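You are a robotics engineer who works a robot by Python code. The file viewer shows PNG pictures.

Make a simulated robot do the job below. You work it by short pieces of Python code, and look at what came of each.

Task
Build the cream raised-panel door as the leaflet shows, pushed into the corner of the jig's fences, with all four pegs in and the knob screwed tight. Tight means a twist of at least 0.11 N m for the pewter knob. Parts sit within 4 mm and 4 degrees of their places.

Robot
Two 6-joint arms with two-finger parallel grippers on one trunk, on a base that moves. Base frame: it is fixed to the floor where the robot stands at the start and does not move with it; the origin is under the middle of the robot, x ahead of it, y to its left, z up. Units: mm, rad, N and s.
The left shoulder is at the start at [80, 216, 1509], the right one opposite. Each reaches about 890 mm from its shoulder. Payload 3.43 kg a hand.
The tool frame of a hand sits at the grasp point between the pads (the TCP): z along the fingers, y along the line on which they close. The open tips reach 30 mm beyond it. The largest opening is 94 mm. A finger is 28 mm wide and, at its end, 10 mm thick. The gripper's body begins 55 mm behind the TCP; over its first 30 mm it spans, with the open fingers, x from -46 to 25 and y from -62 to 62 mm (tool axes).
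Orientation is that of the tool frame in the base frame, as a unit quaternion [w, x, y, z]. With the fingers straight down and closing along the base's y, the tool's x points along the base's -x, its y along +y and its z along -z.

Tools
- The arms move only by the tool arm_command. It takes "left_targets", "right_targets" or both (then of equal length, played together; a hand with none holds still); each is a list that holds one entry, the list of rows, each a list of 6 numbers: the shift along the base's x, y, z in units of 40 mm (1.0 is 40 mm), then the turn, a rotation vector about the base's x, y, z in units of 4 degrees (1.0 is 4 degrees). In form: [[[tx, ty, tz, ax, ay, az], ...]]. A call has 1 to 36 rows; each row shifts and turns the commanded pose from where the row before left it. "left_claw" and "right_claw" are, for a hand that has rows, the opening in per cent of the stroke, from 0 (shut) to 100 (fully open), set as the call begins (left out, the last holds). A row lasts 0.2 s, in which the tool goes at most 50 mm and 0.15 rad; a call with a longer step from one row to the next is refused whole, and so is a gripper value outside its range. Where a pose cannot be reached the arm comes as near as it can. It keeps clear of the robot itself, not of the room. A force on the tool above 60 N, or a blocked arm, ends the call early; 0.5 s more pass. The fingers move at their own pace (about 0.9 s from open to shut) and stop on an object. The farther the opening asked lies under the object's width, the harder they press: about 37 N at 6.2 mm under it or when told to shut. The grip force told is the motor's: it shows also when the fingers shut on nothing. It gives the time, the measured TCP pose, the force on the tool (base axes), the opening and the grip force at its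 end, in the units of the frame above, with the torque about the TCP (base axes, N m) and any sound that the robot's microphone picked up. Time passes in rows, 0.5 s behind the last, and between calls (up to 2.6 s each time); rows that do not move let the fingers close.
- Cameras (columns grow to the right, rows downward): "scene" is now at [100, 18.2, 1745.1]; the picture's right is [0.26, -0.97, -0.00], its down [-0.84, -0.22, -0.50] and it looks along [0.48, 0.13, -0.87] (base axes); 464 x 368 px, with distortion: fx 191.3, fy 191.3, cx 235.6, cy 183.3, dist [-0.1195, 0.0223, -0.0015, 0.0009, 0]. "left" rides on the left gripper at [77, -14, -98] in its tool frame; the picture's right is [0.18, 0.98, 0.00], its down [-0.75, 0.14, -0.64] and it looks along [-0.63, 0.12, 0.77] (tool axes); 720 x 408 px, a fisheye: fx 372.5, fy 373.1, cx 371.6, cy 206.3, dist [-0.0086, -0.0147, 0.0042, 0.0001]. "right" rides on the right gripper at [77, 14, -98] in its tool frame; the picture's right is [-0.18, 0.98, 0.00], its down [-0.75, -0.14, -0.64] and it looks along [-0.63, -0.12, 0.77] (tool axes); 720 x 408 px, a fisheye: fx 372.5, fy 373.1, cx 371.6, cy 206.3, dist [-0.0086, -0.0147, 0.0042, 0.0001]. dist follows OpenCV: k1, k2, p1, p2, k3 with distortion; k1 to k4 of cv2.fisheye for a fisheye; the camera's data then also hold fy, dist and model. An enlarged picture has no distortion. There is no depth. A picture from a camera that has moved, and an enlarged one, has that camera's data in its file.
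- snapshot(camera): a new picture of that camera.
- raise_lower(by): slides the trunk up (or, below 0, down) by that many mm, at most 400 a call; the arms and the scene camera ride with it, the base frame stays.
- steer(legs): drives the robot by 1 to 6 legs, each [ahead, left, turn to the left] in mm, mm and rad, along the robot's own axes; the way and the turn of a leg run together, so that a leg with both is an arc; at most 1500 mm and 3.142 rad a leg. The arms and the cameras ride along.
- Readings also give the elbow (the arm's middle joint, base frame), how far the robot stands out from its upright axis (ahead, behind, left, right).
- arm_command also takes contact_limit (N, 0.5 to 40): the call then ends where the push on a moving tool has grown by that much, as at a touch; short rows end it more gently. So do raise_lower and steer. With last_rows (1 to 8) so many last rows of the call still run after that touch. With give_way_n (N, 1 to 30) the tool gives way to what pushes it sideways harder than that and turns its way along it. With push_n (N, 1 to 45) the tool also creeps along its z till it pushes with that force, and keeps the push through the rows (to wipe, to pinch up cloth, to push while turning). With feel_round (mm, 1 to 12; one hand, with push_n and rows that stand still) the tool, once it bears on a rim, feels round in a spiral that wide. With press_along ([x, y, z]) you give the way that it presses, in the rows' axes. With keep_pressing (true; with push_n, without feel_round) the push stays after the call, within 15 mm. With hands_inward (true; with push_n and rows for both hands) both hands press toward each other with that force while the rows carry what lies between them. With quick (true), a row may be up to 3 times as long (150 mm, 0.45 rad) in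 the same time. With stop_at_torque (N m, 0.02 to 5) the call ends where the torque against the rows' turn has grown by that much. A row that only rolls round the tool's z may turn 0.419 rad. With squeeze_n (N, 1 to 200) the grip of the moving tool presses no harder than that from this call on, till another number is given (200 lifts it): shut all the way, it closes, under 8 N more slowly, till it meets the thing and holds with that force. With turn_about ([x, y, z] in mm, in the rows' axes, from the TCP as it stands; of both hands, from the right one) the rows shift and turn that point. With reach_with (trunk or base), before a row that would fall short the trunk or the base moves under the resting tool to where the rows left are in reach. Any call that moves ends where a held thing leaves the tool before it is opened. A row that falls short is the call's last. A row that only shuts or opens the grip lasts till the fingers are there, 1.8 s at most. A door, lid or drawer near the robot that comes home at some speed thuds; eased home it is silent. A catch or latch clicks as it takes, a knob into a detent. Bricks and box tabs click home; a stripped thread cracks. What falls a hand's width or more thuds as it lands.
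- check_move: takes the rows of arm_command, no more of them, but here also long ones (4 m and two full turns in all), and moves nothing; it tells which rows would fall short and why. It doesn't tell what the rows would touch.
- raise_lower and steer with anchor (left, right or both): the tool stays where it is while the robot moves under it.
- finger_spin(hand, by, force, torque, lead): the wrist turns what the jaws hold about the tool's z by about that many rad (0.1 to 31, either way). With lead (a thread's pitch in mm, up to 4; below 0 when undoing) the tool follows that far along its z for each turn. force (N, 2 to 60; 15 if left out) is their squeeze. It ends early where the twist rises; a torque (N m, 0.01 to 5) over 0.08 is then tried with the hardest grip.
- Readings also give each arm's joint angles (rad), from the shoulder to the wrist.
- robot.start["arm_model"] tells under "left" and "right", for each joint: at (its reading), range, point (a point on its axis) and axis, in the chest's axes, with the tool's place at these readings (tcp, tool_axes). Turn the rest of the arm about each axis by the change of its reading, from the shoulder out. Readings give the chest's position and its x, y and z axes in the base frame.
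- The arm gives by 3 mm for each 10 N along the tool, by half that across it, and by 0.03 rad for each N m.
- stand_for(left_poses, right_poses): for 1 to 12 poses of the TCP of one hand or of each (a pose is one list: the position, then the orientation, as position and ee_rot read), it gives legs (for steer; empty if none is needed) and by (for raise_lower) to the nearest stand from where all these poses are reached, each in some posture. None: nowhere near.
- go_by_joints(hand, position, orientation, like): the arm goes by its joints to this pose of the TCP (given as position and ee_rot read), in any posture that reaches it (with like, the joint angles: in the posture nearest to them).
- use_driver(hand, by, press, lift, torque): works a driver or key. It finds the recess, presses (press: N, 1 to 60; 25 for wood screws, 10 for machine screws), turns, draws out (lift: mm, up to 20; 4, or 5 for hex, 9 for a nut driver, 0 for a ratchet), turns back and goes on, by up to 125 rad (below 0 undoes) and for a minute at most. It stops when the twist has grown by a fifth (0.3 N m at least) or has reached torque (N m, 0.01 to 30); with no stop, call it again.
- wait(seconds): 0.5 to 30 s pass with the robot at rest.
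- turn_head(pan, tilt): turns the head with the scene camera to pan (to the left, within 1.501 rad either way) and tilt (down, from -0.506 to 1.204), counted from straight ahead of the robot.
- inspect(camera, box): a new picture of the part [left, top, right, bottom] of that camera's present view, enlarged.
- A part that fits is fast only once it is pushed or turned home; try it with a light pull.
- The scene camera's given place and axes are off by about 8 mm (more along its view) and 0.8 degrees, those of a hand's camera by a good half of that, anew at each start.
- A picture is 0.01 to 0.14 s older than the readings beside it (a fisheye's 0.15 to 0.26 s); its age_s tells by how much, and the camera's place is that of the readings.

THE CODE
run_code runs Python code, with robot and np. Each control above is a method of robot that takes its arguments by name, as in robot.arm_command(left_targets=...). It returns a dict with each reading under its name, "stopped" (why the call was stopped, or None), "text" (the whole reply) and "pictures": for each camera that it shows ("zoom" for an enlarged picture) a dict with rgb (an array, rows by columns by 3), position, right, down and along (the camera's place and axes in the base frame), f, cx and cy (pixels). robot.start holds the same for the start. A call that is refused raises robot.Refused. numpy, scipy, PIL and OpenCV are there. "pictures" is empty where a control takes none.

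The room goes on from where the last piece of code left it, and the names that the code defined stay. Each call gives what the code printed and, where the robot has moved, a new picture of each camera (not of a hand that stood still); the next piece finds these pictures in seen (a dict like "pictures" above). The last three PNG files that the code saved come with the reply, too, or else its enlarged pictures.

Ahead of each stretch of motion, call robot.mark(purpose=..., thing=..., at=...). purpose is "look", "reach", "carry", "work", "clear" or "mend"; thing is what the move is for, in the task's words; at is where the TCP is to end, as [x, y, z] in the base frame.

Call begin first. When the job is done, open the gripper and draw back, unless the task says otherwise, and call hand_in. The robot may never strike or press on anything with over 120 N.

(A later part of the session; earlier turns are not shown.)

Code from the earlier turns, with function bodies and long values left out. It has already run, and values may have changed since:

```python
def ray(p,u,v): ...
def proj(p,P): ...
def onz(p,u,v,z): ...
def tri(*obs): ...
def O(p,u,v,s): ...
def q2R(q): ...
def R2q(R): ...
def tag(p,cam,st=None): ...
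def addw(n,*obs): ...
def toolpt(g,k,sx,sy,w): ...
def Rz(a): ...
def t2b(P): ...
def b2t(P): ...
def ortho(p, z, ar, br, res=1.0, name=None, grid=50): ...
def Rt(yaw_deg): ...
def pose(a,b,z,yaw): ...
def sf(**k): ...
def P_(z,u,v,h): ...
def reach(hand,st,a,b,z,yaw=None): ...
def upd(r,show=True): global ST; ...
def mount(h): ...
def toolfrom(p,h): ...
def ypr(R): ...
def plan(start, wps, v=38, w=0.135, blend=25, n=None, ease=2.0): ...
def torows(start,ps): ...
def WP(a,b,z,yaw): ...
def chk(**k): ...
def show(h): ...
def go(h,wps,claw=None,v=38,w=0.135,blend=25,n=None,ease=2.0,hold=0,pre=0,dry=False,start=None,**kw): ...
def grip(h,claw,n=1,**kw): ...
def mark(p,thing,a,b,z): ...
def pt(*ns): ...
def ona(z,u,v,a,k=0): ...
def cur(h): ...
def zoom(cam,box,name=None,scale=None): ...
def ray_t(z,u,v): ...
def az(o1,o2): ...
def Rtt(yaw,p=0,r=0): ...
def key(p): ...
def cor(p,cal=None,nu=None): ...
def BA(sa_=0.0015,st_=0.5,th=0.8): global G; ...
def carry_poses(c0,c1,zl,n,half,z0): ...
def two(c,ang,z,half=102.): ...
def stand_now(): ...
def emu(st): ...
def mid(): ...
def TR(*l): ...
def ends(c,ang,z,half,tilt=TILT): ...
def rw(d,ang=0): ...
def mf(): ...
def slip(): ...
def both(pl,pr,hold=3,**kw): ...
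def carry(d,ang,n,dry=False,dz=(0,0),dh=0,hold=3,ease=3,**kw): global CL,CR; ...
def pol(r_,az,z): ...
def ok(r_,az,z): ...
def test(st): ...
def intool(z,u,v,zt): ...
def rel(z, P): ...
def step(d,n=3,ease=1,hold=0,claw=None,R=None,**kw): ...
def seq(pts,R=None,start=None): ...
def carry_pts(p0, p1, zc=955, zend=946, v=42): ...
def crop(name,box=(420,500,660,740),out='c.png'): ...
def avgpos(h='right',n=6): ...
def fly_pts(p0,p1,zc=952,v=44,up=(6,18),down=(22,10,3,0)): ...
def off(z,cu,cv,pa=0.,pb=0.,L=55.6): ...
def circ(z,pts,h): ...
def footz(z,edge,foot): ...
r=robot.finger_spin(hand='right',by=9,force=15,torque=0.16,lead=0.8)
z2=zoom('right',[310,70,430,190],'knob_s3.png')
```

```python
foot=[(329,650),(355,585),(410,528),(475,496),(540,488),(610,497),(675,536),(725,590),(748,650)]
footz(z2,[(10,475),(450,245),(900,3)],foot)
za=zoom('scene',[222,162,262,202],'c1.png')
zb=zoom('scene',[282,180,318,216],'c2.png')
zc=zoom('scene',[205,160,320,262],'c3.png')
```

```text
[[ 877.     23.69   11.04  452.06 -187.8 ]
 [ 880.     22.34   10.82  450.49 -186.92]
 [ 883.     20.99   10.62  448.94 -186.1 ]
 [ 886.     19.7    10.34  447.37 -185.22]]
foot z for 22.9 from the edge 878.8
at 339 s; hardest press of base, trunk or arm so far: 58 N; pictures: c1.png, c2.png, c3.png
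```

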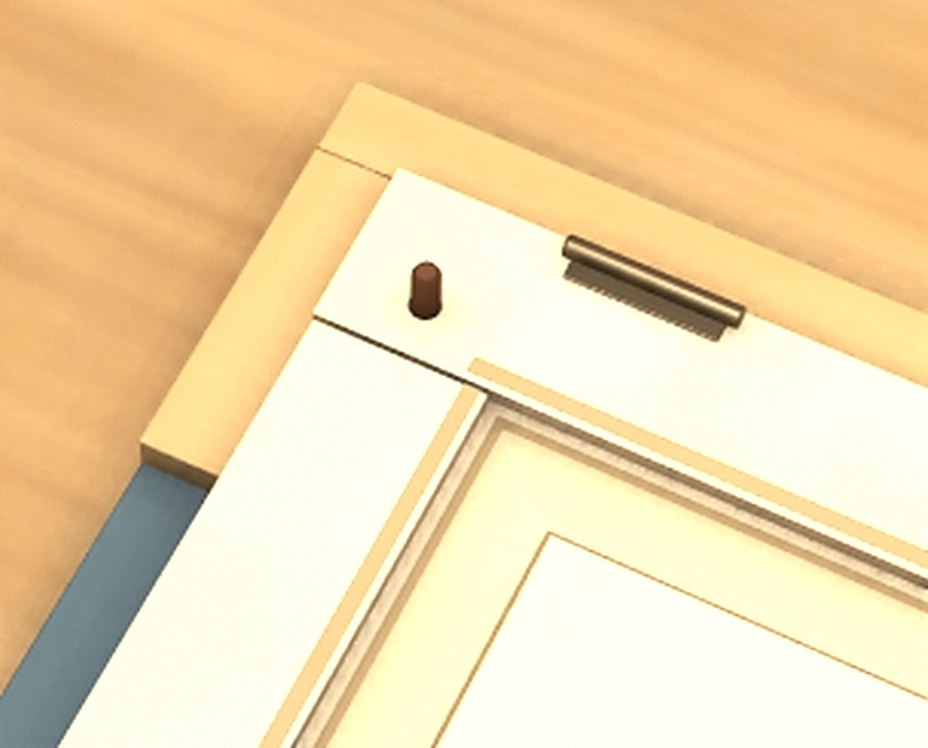

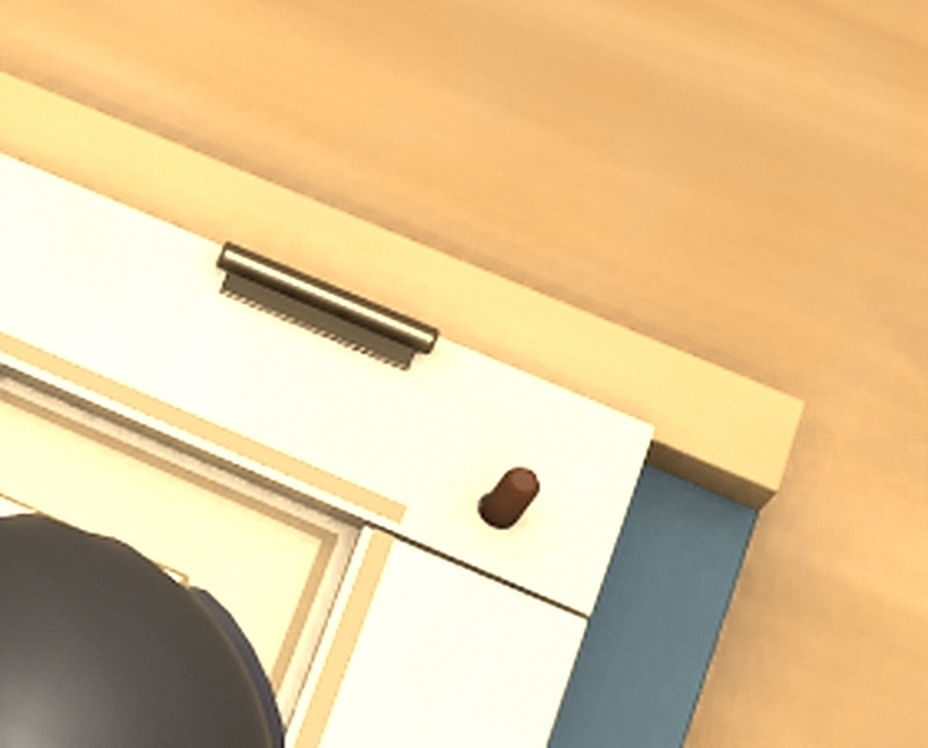

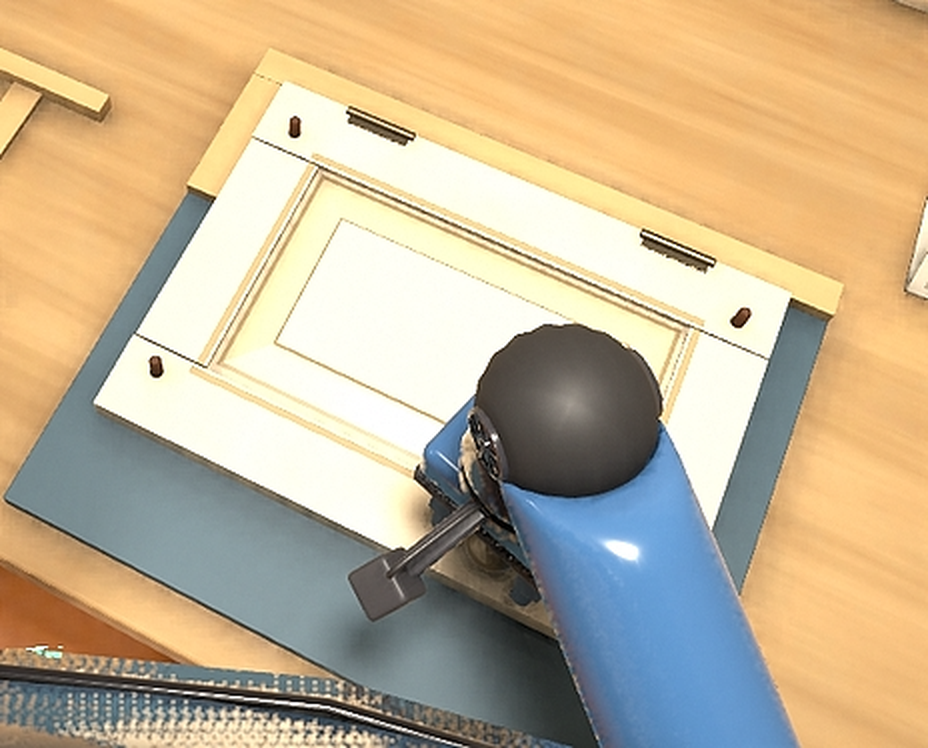

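```python
print('far-left corner',P_(za,398,168,879.2),'fence inner line',P_(za,318,148,872.3),P_(za,390,177,872.3),'left fence end',P_(za,140,441,872.3),P_(za,217,476,872.3))
print('joint FL outer',P_(za,313,317,879.2),'peg FL base',P_(za,425,307,879.2),'left edge',P_(za,60,745,879.2))
print('far-right corner',P_(zb,655,426,879.2),'fence inner',P_(zb,776,493,872.3),P_(zb,652,442,872.3),'joint',P_(zb,588,616,879.2),'peg FR base',P_(zb,500,511,879.2))
print('near-left corner',P_(zc,94,403,879.2),'joint NL',P_(zc,135,335,879.2),'peg NL',P_(zc,156,371,879.2))
zd=zoom('scene',[208,205,238,235],'c4.png')
ze=zoom('right',[150,140,270,260],'c5.png')
zf=zoom('right',[600,180,720,320],'c6.png')
```

```text
far-left corner [688.5  63.4 879.2] fence inner line [688.7  87.3 872.3] [689.   66.  872.3] left fence end [589.1  87.3 872.3] [588.9  65.  872.3]
joint FL outer [637.8  62.6 879.2] peg FL base [653.4  38.2 879.2] left edge [503.8  62.6 879.2]
far-right corner [ 688.8 -296.8  879.2] fence inner [ 689.  -326.4  872.3] [ 688.8 -298.5  872.3] joint [ 638.6 -296.5  879.2] peg FR base [ 653.8 -272.3  879.2]
near-left corner [425.9  63.3 879.2] joint NL [476.1  62.9 879.2] peg NL [461.1  39.4 879.2]
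at 339 s; hardest press of base, trunk or arm so far: 58 N; pictures: c4.png, c5.png, c6.png
```

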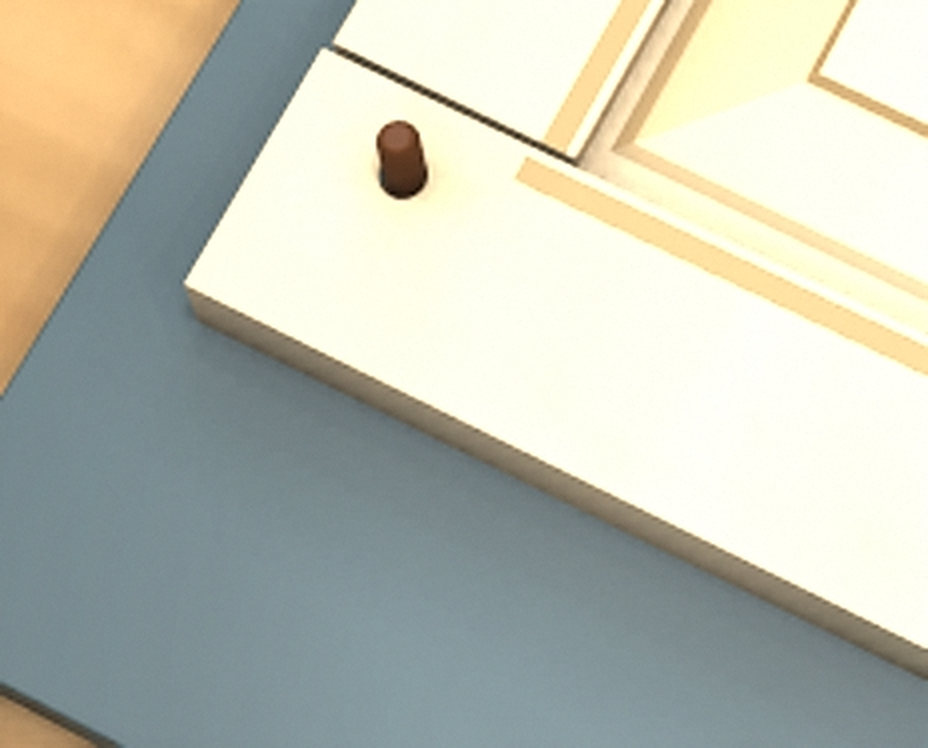

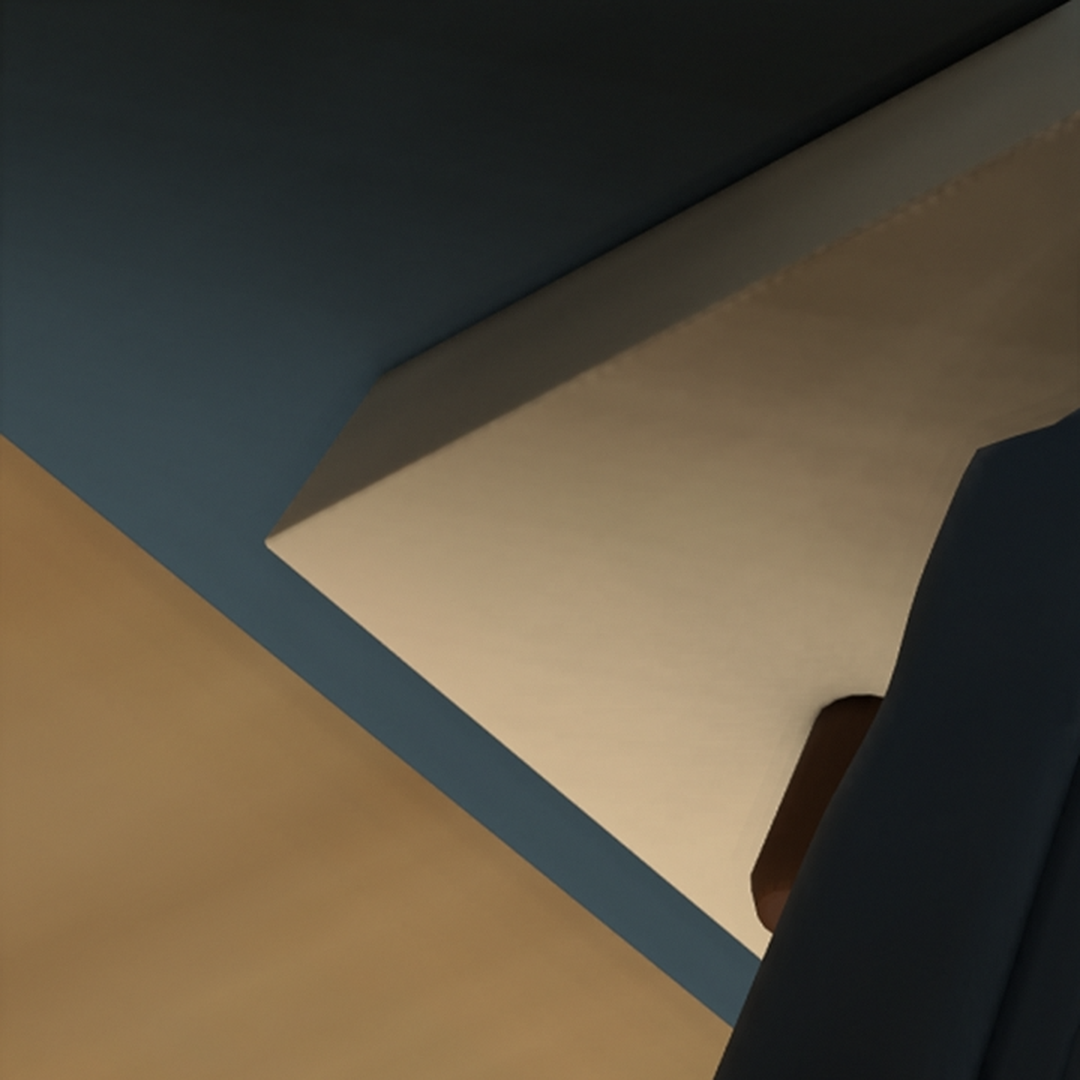

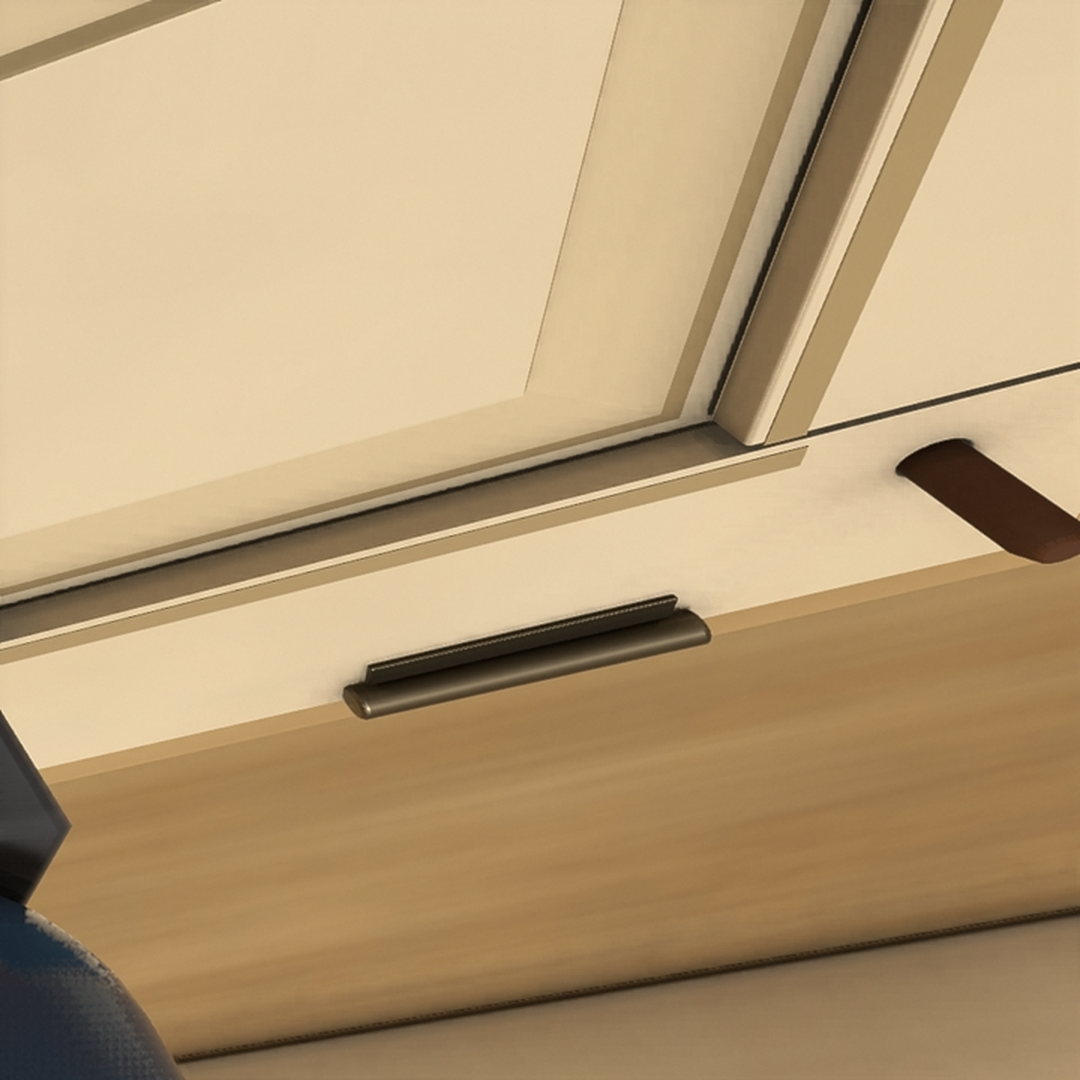

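```python
mark('mend','door',453.5,-187,921.5)
grip('right',0)
rows=[rw([1.5,0,0])]*7
r=upd(robot.arm_command(right_targets=[rows],contact_limit=12));show('right')
za=zoom('scene',[222,162,262,202],'c1.png')
zb=zoom('scene',[282,180,318,216],'c2.png')
zd=zoom('scene',[208,205,238,235],'c4.png')
```

```text
t 340.3 stopped None
  left [405.6 270.5 947.7] ypr [-80.95   0.05   0.1 ] F [ 0.7  0.1 -0.8] T [-0.01  0.05  0.02] w 93.6 gf 0.1
  right [ 450.5 -186.4  922.1] ypr [-17.43  -0.69   0.07] F [-0.6 -0.9  0.6] T [-0.   -0.01 -0.01] w 29.8 gf 37.2
  > left_mean force: [0.11, -0.13, -0.18]
  > right_mean force: [0.08, -0.03, 0.29]
  > right joints allow a turn about the tool's z of: [1.745, -4.014]
  > hardest press of base, trunk or arm so far: 58 N
  > stops so far: 2, the hardest at 64 N
  base [211.7, -119.8, 0.636] chest [213.3, -119.2, 1423.1]
  true right [ 451.6 -186.3  922.7] [-17.45  -0.76   0.12]
t 342.2 stopped stopped in row 7 (right hand): the force on the tool changed by as much as was asked; the commanded pose now lies on the row's line, as far along as the tool got
  left [405.3 270.6 947.8] ypr [-80.95  -0.05   0.15] F [0.2 0.6 0.2] T [-0.01  0.02 -0.01] w 93.6 gf 0.0
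  right [ 454.8 -186.2  923.9] ypr [-17.55  -0.24   0.1 ] F [-4.4  1.   2.5] T [ 0.01  0.06 -0.01] w 29.8 gf 36.8
  > right joints allow a turn about the tool's z of: [1.745, -4.014]
  > hardest press of base, trunk or arm so far: 58 N
  > stops so far: 2, the hardest at 64 N
  > stopped in row 7 (right hand): the force on the tool changed by as much as was asked; the commanded pose now lies on the row's line, as far along as the tool got
  base [211.9, -119.7, 0.636] chest [213.3, -120.6, 1424.1]
  true right [ 454.4 -186.1  923.4] [-17.54  -0.29   0.07]
at 342 s; hardest press of base, trunk or arm so far: 58 N; pictures: scene, right, c1.png, c2.png, c4.png
```

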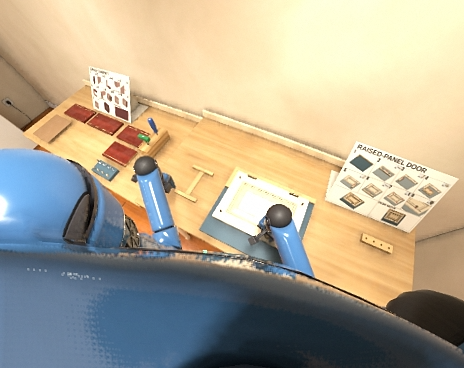

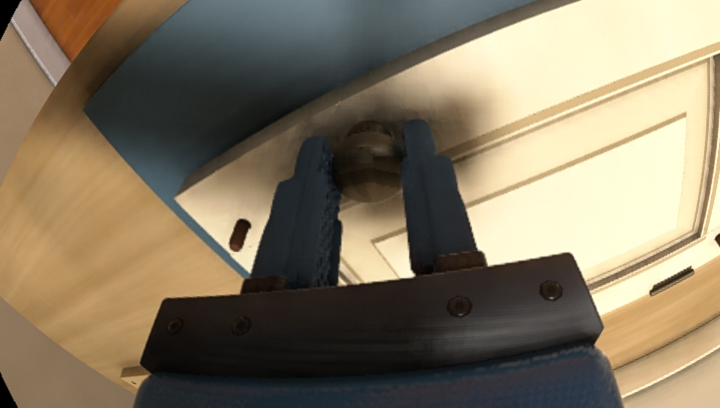

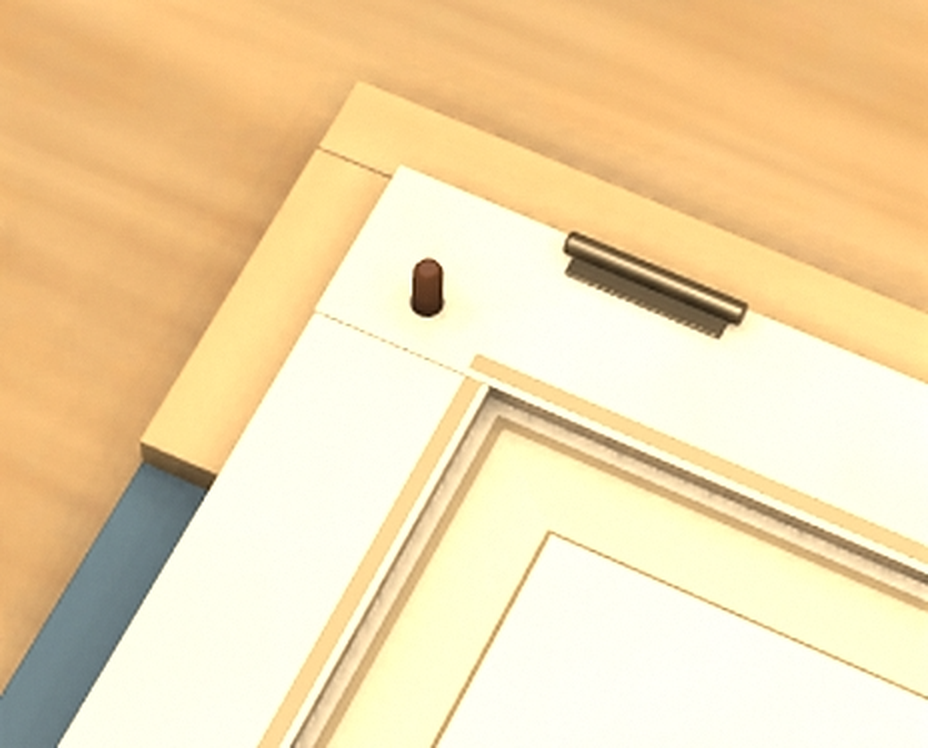

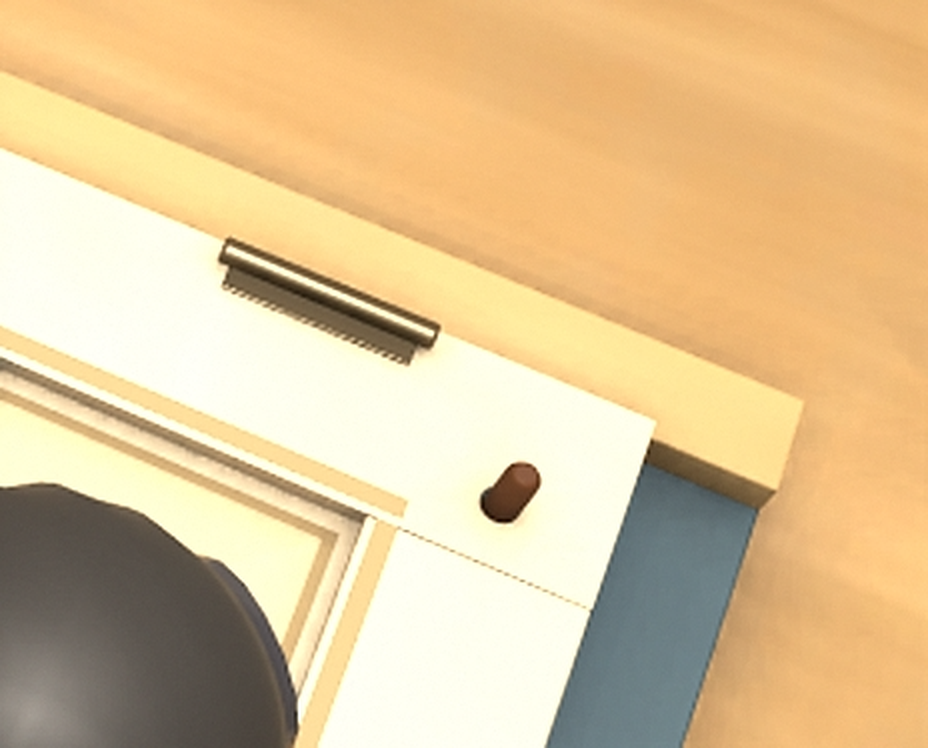

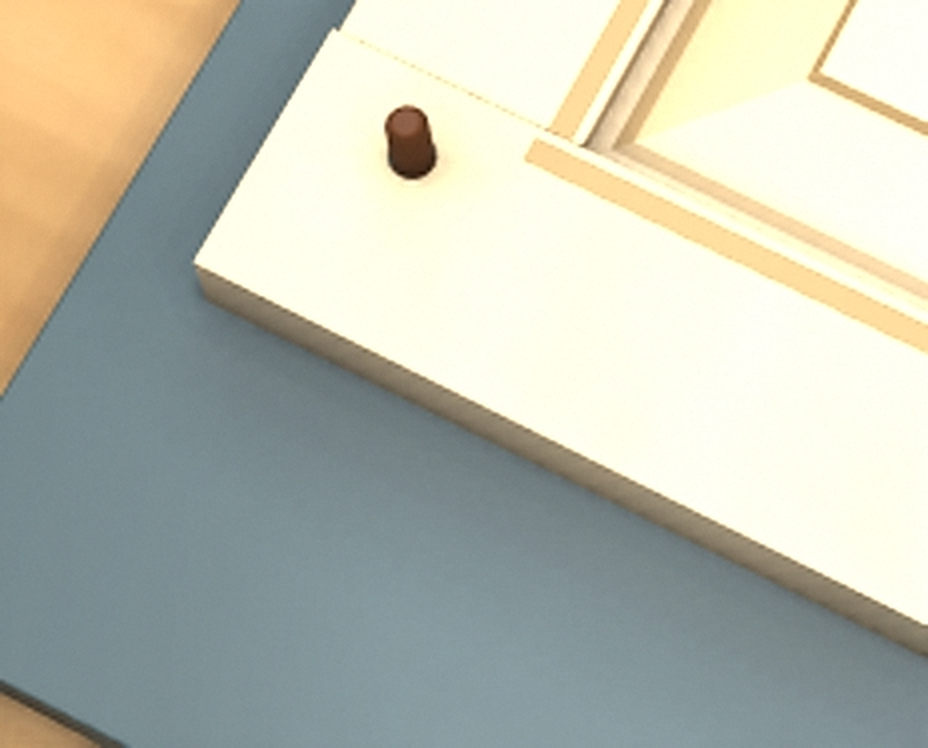

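```python
mark('work','knob',454.4,-186.1,923.4)
y0=ypr(cur('right')[1])[0]
r=upd(robot.arm_command(right_targets=[[rw([0,0,0],-0.5)]*14],stop_at_torque=0.16));show('right')
print('turned deg',ypr(cur('right')[1])[0]-y0);print(r['text'])
```

```text
t 343.4 stopped stopped in row 4 (right hand): the torque grew by the amount asked; the commanded pose is now the measured one
  left [405.9 270.4 947.7] ypr [-80.95   0.05   0.1 ] F [-0.6 -0.7 -0.2] T [ 0.02  0.   -0.01] w 93.6 gf 0.0
  right [ 454.7 -186.1  923.8] ypr [-17.89  -0.46   0.09] F [-1.4  0.1  0.1] T [-0.01  0.    0.06] w 29.8 gf 37.1
  > right joints allow a turn about the tool's z of: [1.745, -4.014]
  > hardest press of base, trunk or arm so far: 58 N
  > stops so far: 2, the hardest at 64 N
  > stopped in row 4 (right hand): the torque grew by the amount asked; the commanded pose is now the measured one
  base [211.8, -119.8, 0.636] chest [212.9, -120.2, 1422.5]
  true right [ 454.5 -187.3  923.6] [-17.89  -0.56   0.17]
turned deg -0.35045175082508706
t: 343.4
left_position: [253.6, 416.6, 947.7]
left_ee_rot: [0.0, 0.469, 0.883, 0.001]
left_force: [-0.2, -0.9, -0.2]
left_ft_torque: [0.02, 0.01, -0.01]
left_grip_width: 93.6
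left_finger_force: 0.0
left_joint angles: [0.618, -0.028, 0.0, 2.014, 0.0, -1.986, -2.232]
left_elbow: [156.6, 125.7, 1058.3]
right_position: [490.7, 23.5, 923.8]
right_ee_rot: [0.004, -0.062, 0.998, 0.001]
right_force: [-1.3, -0.5, 0.1]
right_ft_torque: [-0.01, 0.0, 0.06]
right_grip_width: 29.8
right_finger_force: 37.1
right_joint angles: [-0.637, -0.188, 0.0, 2.091, -0.009, -1.897, 1.145]
right_elbow: [398.3, -275.0, 1059.7]
right joints allow a turn about the tool's z of: [1.745, -4.014]
trunk travel left (down, up): [-754.0, 86.0]
robot x, y, heading: [211.8, -119.8, 0.636]
stands out: [414.0, 399.0, 513.0, 359.0]
chest position: [212.9, -120.2, 1422.5]
chest axes: [[0.8054, 0.5928, -0.0002], [-0.5928, 0.8054, 0.0001], [0.0002, 0.0001, 1.0]]
head pan, tilt: [0.258, 1.045]
hardest press of base, trunk or arm so far: 58 N
stops so far: 2, the hardest at 64 N
stopped in row 4 (right hand): the torque grew by the amount asked; the commanded pose is now the measured one
at 343 s; hardest press of base, trunk or arm so far: 58 N; pictures: scene
```

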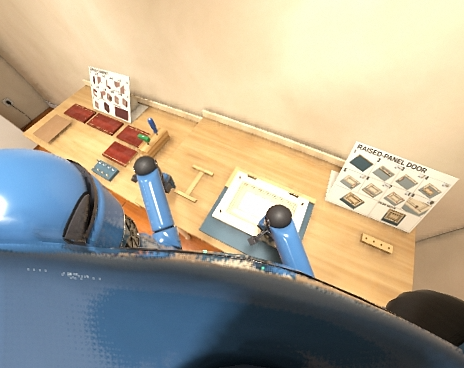

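```python
mark('clear','knob',545,-480,975)
s=cur('right');p=b2t(s[0])
wps=[(p[0],p[1],949,-17.9),(500,-330,958,-17.9),(545,-480,975,-17.9)]
ck=go('right',wps,pre=4,blend=8,v=38,dry=True)
print(np.array([b2t(q) for q,_ in plan(s,[WP(*w) for w in wps],v=38,blend=8)]).round(1))
```

```text
15 rows
right hand would fall short: row 12, 13, 15 (row 12: joint 5 at its end (1 is at the shoulder); short by 25.0 mm and 0.0 rad; the last pose is in reach with the trunk moved by 50.0 mm; with reach_with the robot looks for a place from which the rows are in reach)
[[ 454.5 -187.3  932.8]
 [ 458.  -198.3  949.7]
 [ 469.3 -233.5  951.9]
 [ 480.5 -268.7  954.1]
 [ 491.7 -303.9  956.4]
 [ 502.7 -339.1  959. ]
 [ 513.3 -374.3  963. ]
 [ 523.9 -409.5  967. ]
 [ 534.4 -444.8  971. ]
 [ 542.4 -471.2  974. ]
 [ 545.  -480.   975. ]]
at 343 s; hardest press of base, trunk or arm so far: 58 N; pictures: scene
```

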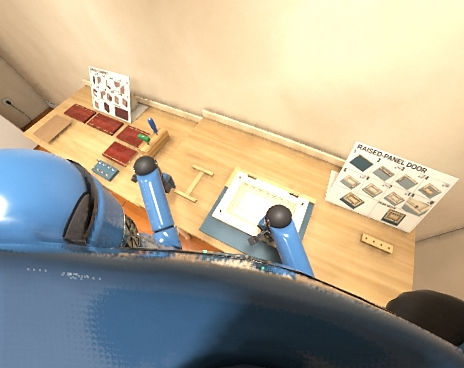

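```python
Y=-17.9
pts=[(p[0],p[1],p[2],Y)]*4+[(p[0],p[1],930,Y),(p[0],p[1],942,Y),(p[0]+1,p[1]-2,950,Y)]
P0=np.array([p[0]+1,p[1]-2]);P1=np.array([555,-500.]);n=11
vel=np.minimum(1,np.minimum(np.arange(n)+.5,n-np.arange(n)-.5)/3.0);ss=np.cumsum(vel)/vel.sum()
pts+=[(*(P0+(P1-P0)*s_),951,Y) for s_ in ss]
rows=seq(pts,start=(s[0],Rt(Y)));ck=chk(right_targets=[rows])['text']
if ck.startswith('every'):
    mark('clear','knob',555,-500,951)
    r=upd(robot.arm_command(right_targets=[rows],right_claw=70));show('right')
    zc=zoom('scene',[205,160,320,262],'final.png')
    zk=zoom('scene',[252,218,296,258],'final_knob.png')
    za=zoom('scene',[222,162,262,202],'c1.png')
```

```text
every row is in reach
t 348.0 stopped None
  left [405.7 270.5 947.6] ypr [-80.95  -0.05   0.15] F [-0.   0.2 -0.2] T [ 0.    0.01 -0.01] w 93.6 gf 0.1
  right [ 557.1 -499.2  949.4] ypr [-17.89  -0.47   0.2 ] F [0.8 1.1 0.2] T [-0.02 -0.01  0.01] w 65.6 gf 0.0
  > right joints allow a turn about the tool's z of: [2.967, -2.967]
  > hardest press of base, trunk or arm so far: 58 N
  > stops so far: 2, the hardest at 64 N
  base [211.7, -119.8, 0.636] chest [212.6, -120.2, 1422.5]
  true right [ 556.9 -498.6  949.4] [-17.87  -0.51   0.21]
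at 348 s; hardest press of base, trunk or arm so far: 58 N; pictures: scene, right, final.png, final_knob.png, c1.png
```

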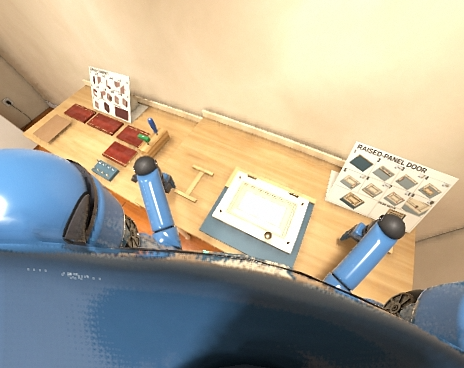

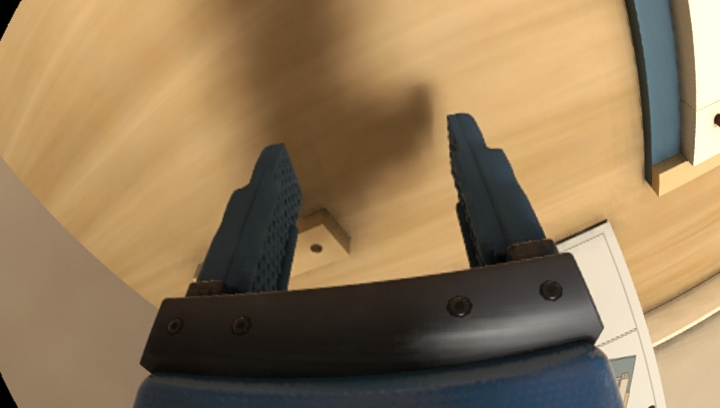

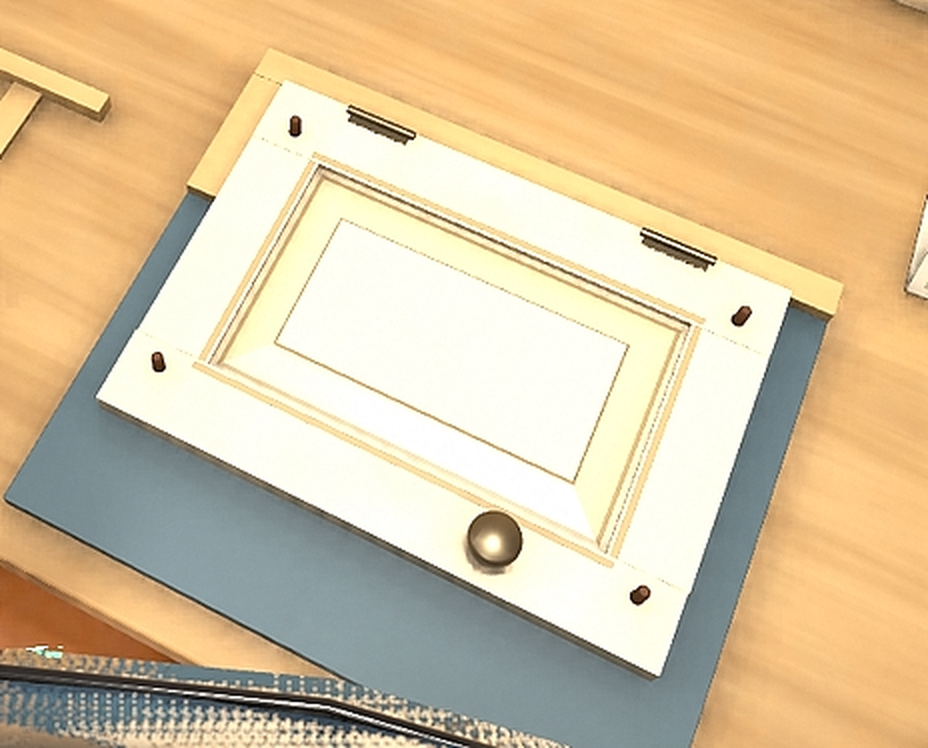

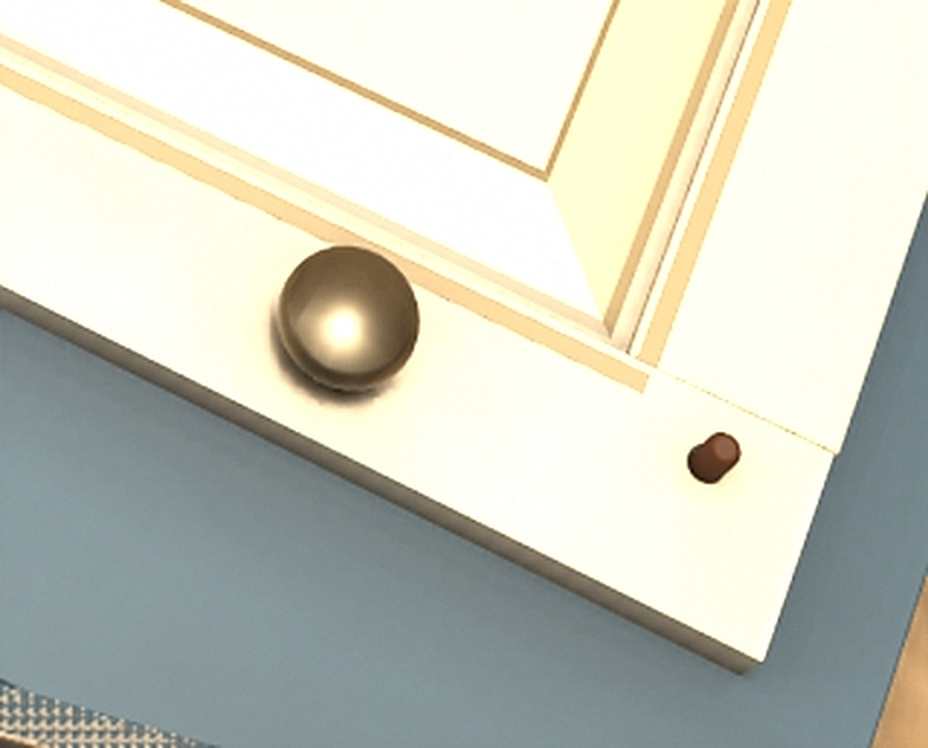

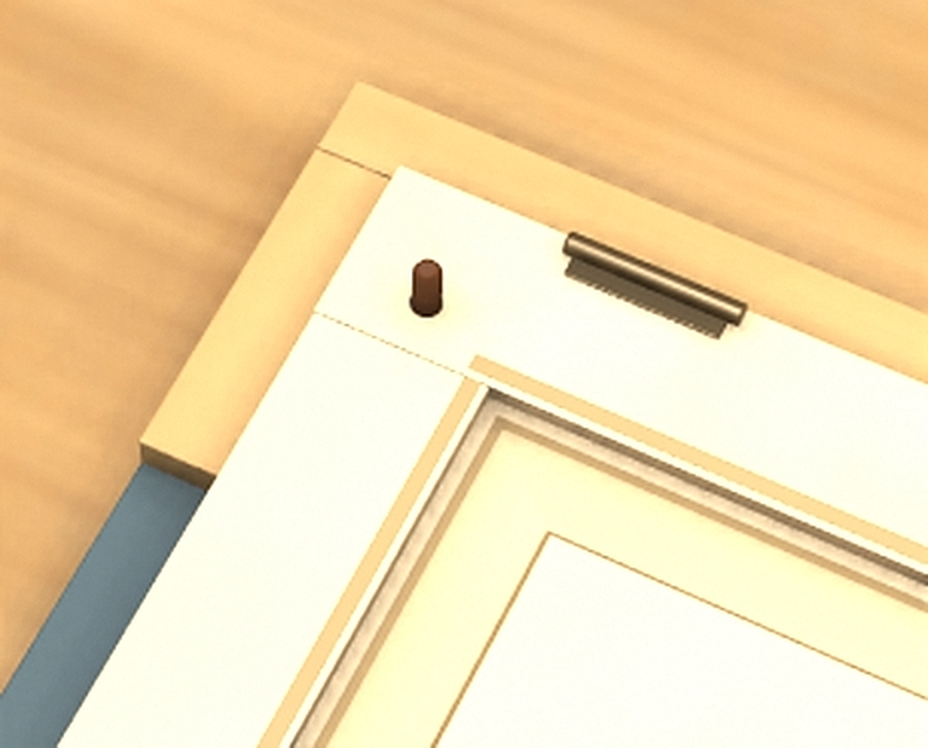

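```python
print('corners',[P_(zc,*u,879.2)[:2].tolist() for u in[(285,80),(792,289),(658,676),(97,398)]])
print('FL corner',P_(za,399,165,879.2),'fence line',P_(za,318,148,872.3),P_(za,390,177,872.3),'left fence outer',P_(za,140,441,872.3),'left edge',P_(za,315,311,879.2),P_(za,58,745,879.2))
b=P_(za,426,304,879.2);print('peg FL',b,ona(za,427,270,b[0]))
b=P_(zk,707,464,879.2);print('peg NR',b,ona(zk,725,449,b[1],1))
print('NR corner',P_(zk,764,661,879.2))
```

```text
corners [[689.4, 63.4], [691.3, -296.2], [429.6, -295.6], [429.5, 63.2]]
FL corner [689.5  63.5 879.2] fence line [688.7  87.2 872.3] [689.   65.9 872.3] left fence outer [589.1  87.2 872.3] left edge [639.6  62.9 879.2] [503.6  62.9 879.2]
peg FL [654.3  38.3 879.2] [654.3  38.2 896. ]
peg NR [ 464.8 -271.7  879.2] [ 464.2 -271.7  897.2]
NR corner [ 430.2 -296.8  879.2]
at 348 s; hardest press of base, trunk or arm so far: 58 N; pictures: none, as the robot has not moved
```

Request:
hand_in()

```text
Handed in.
```

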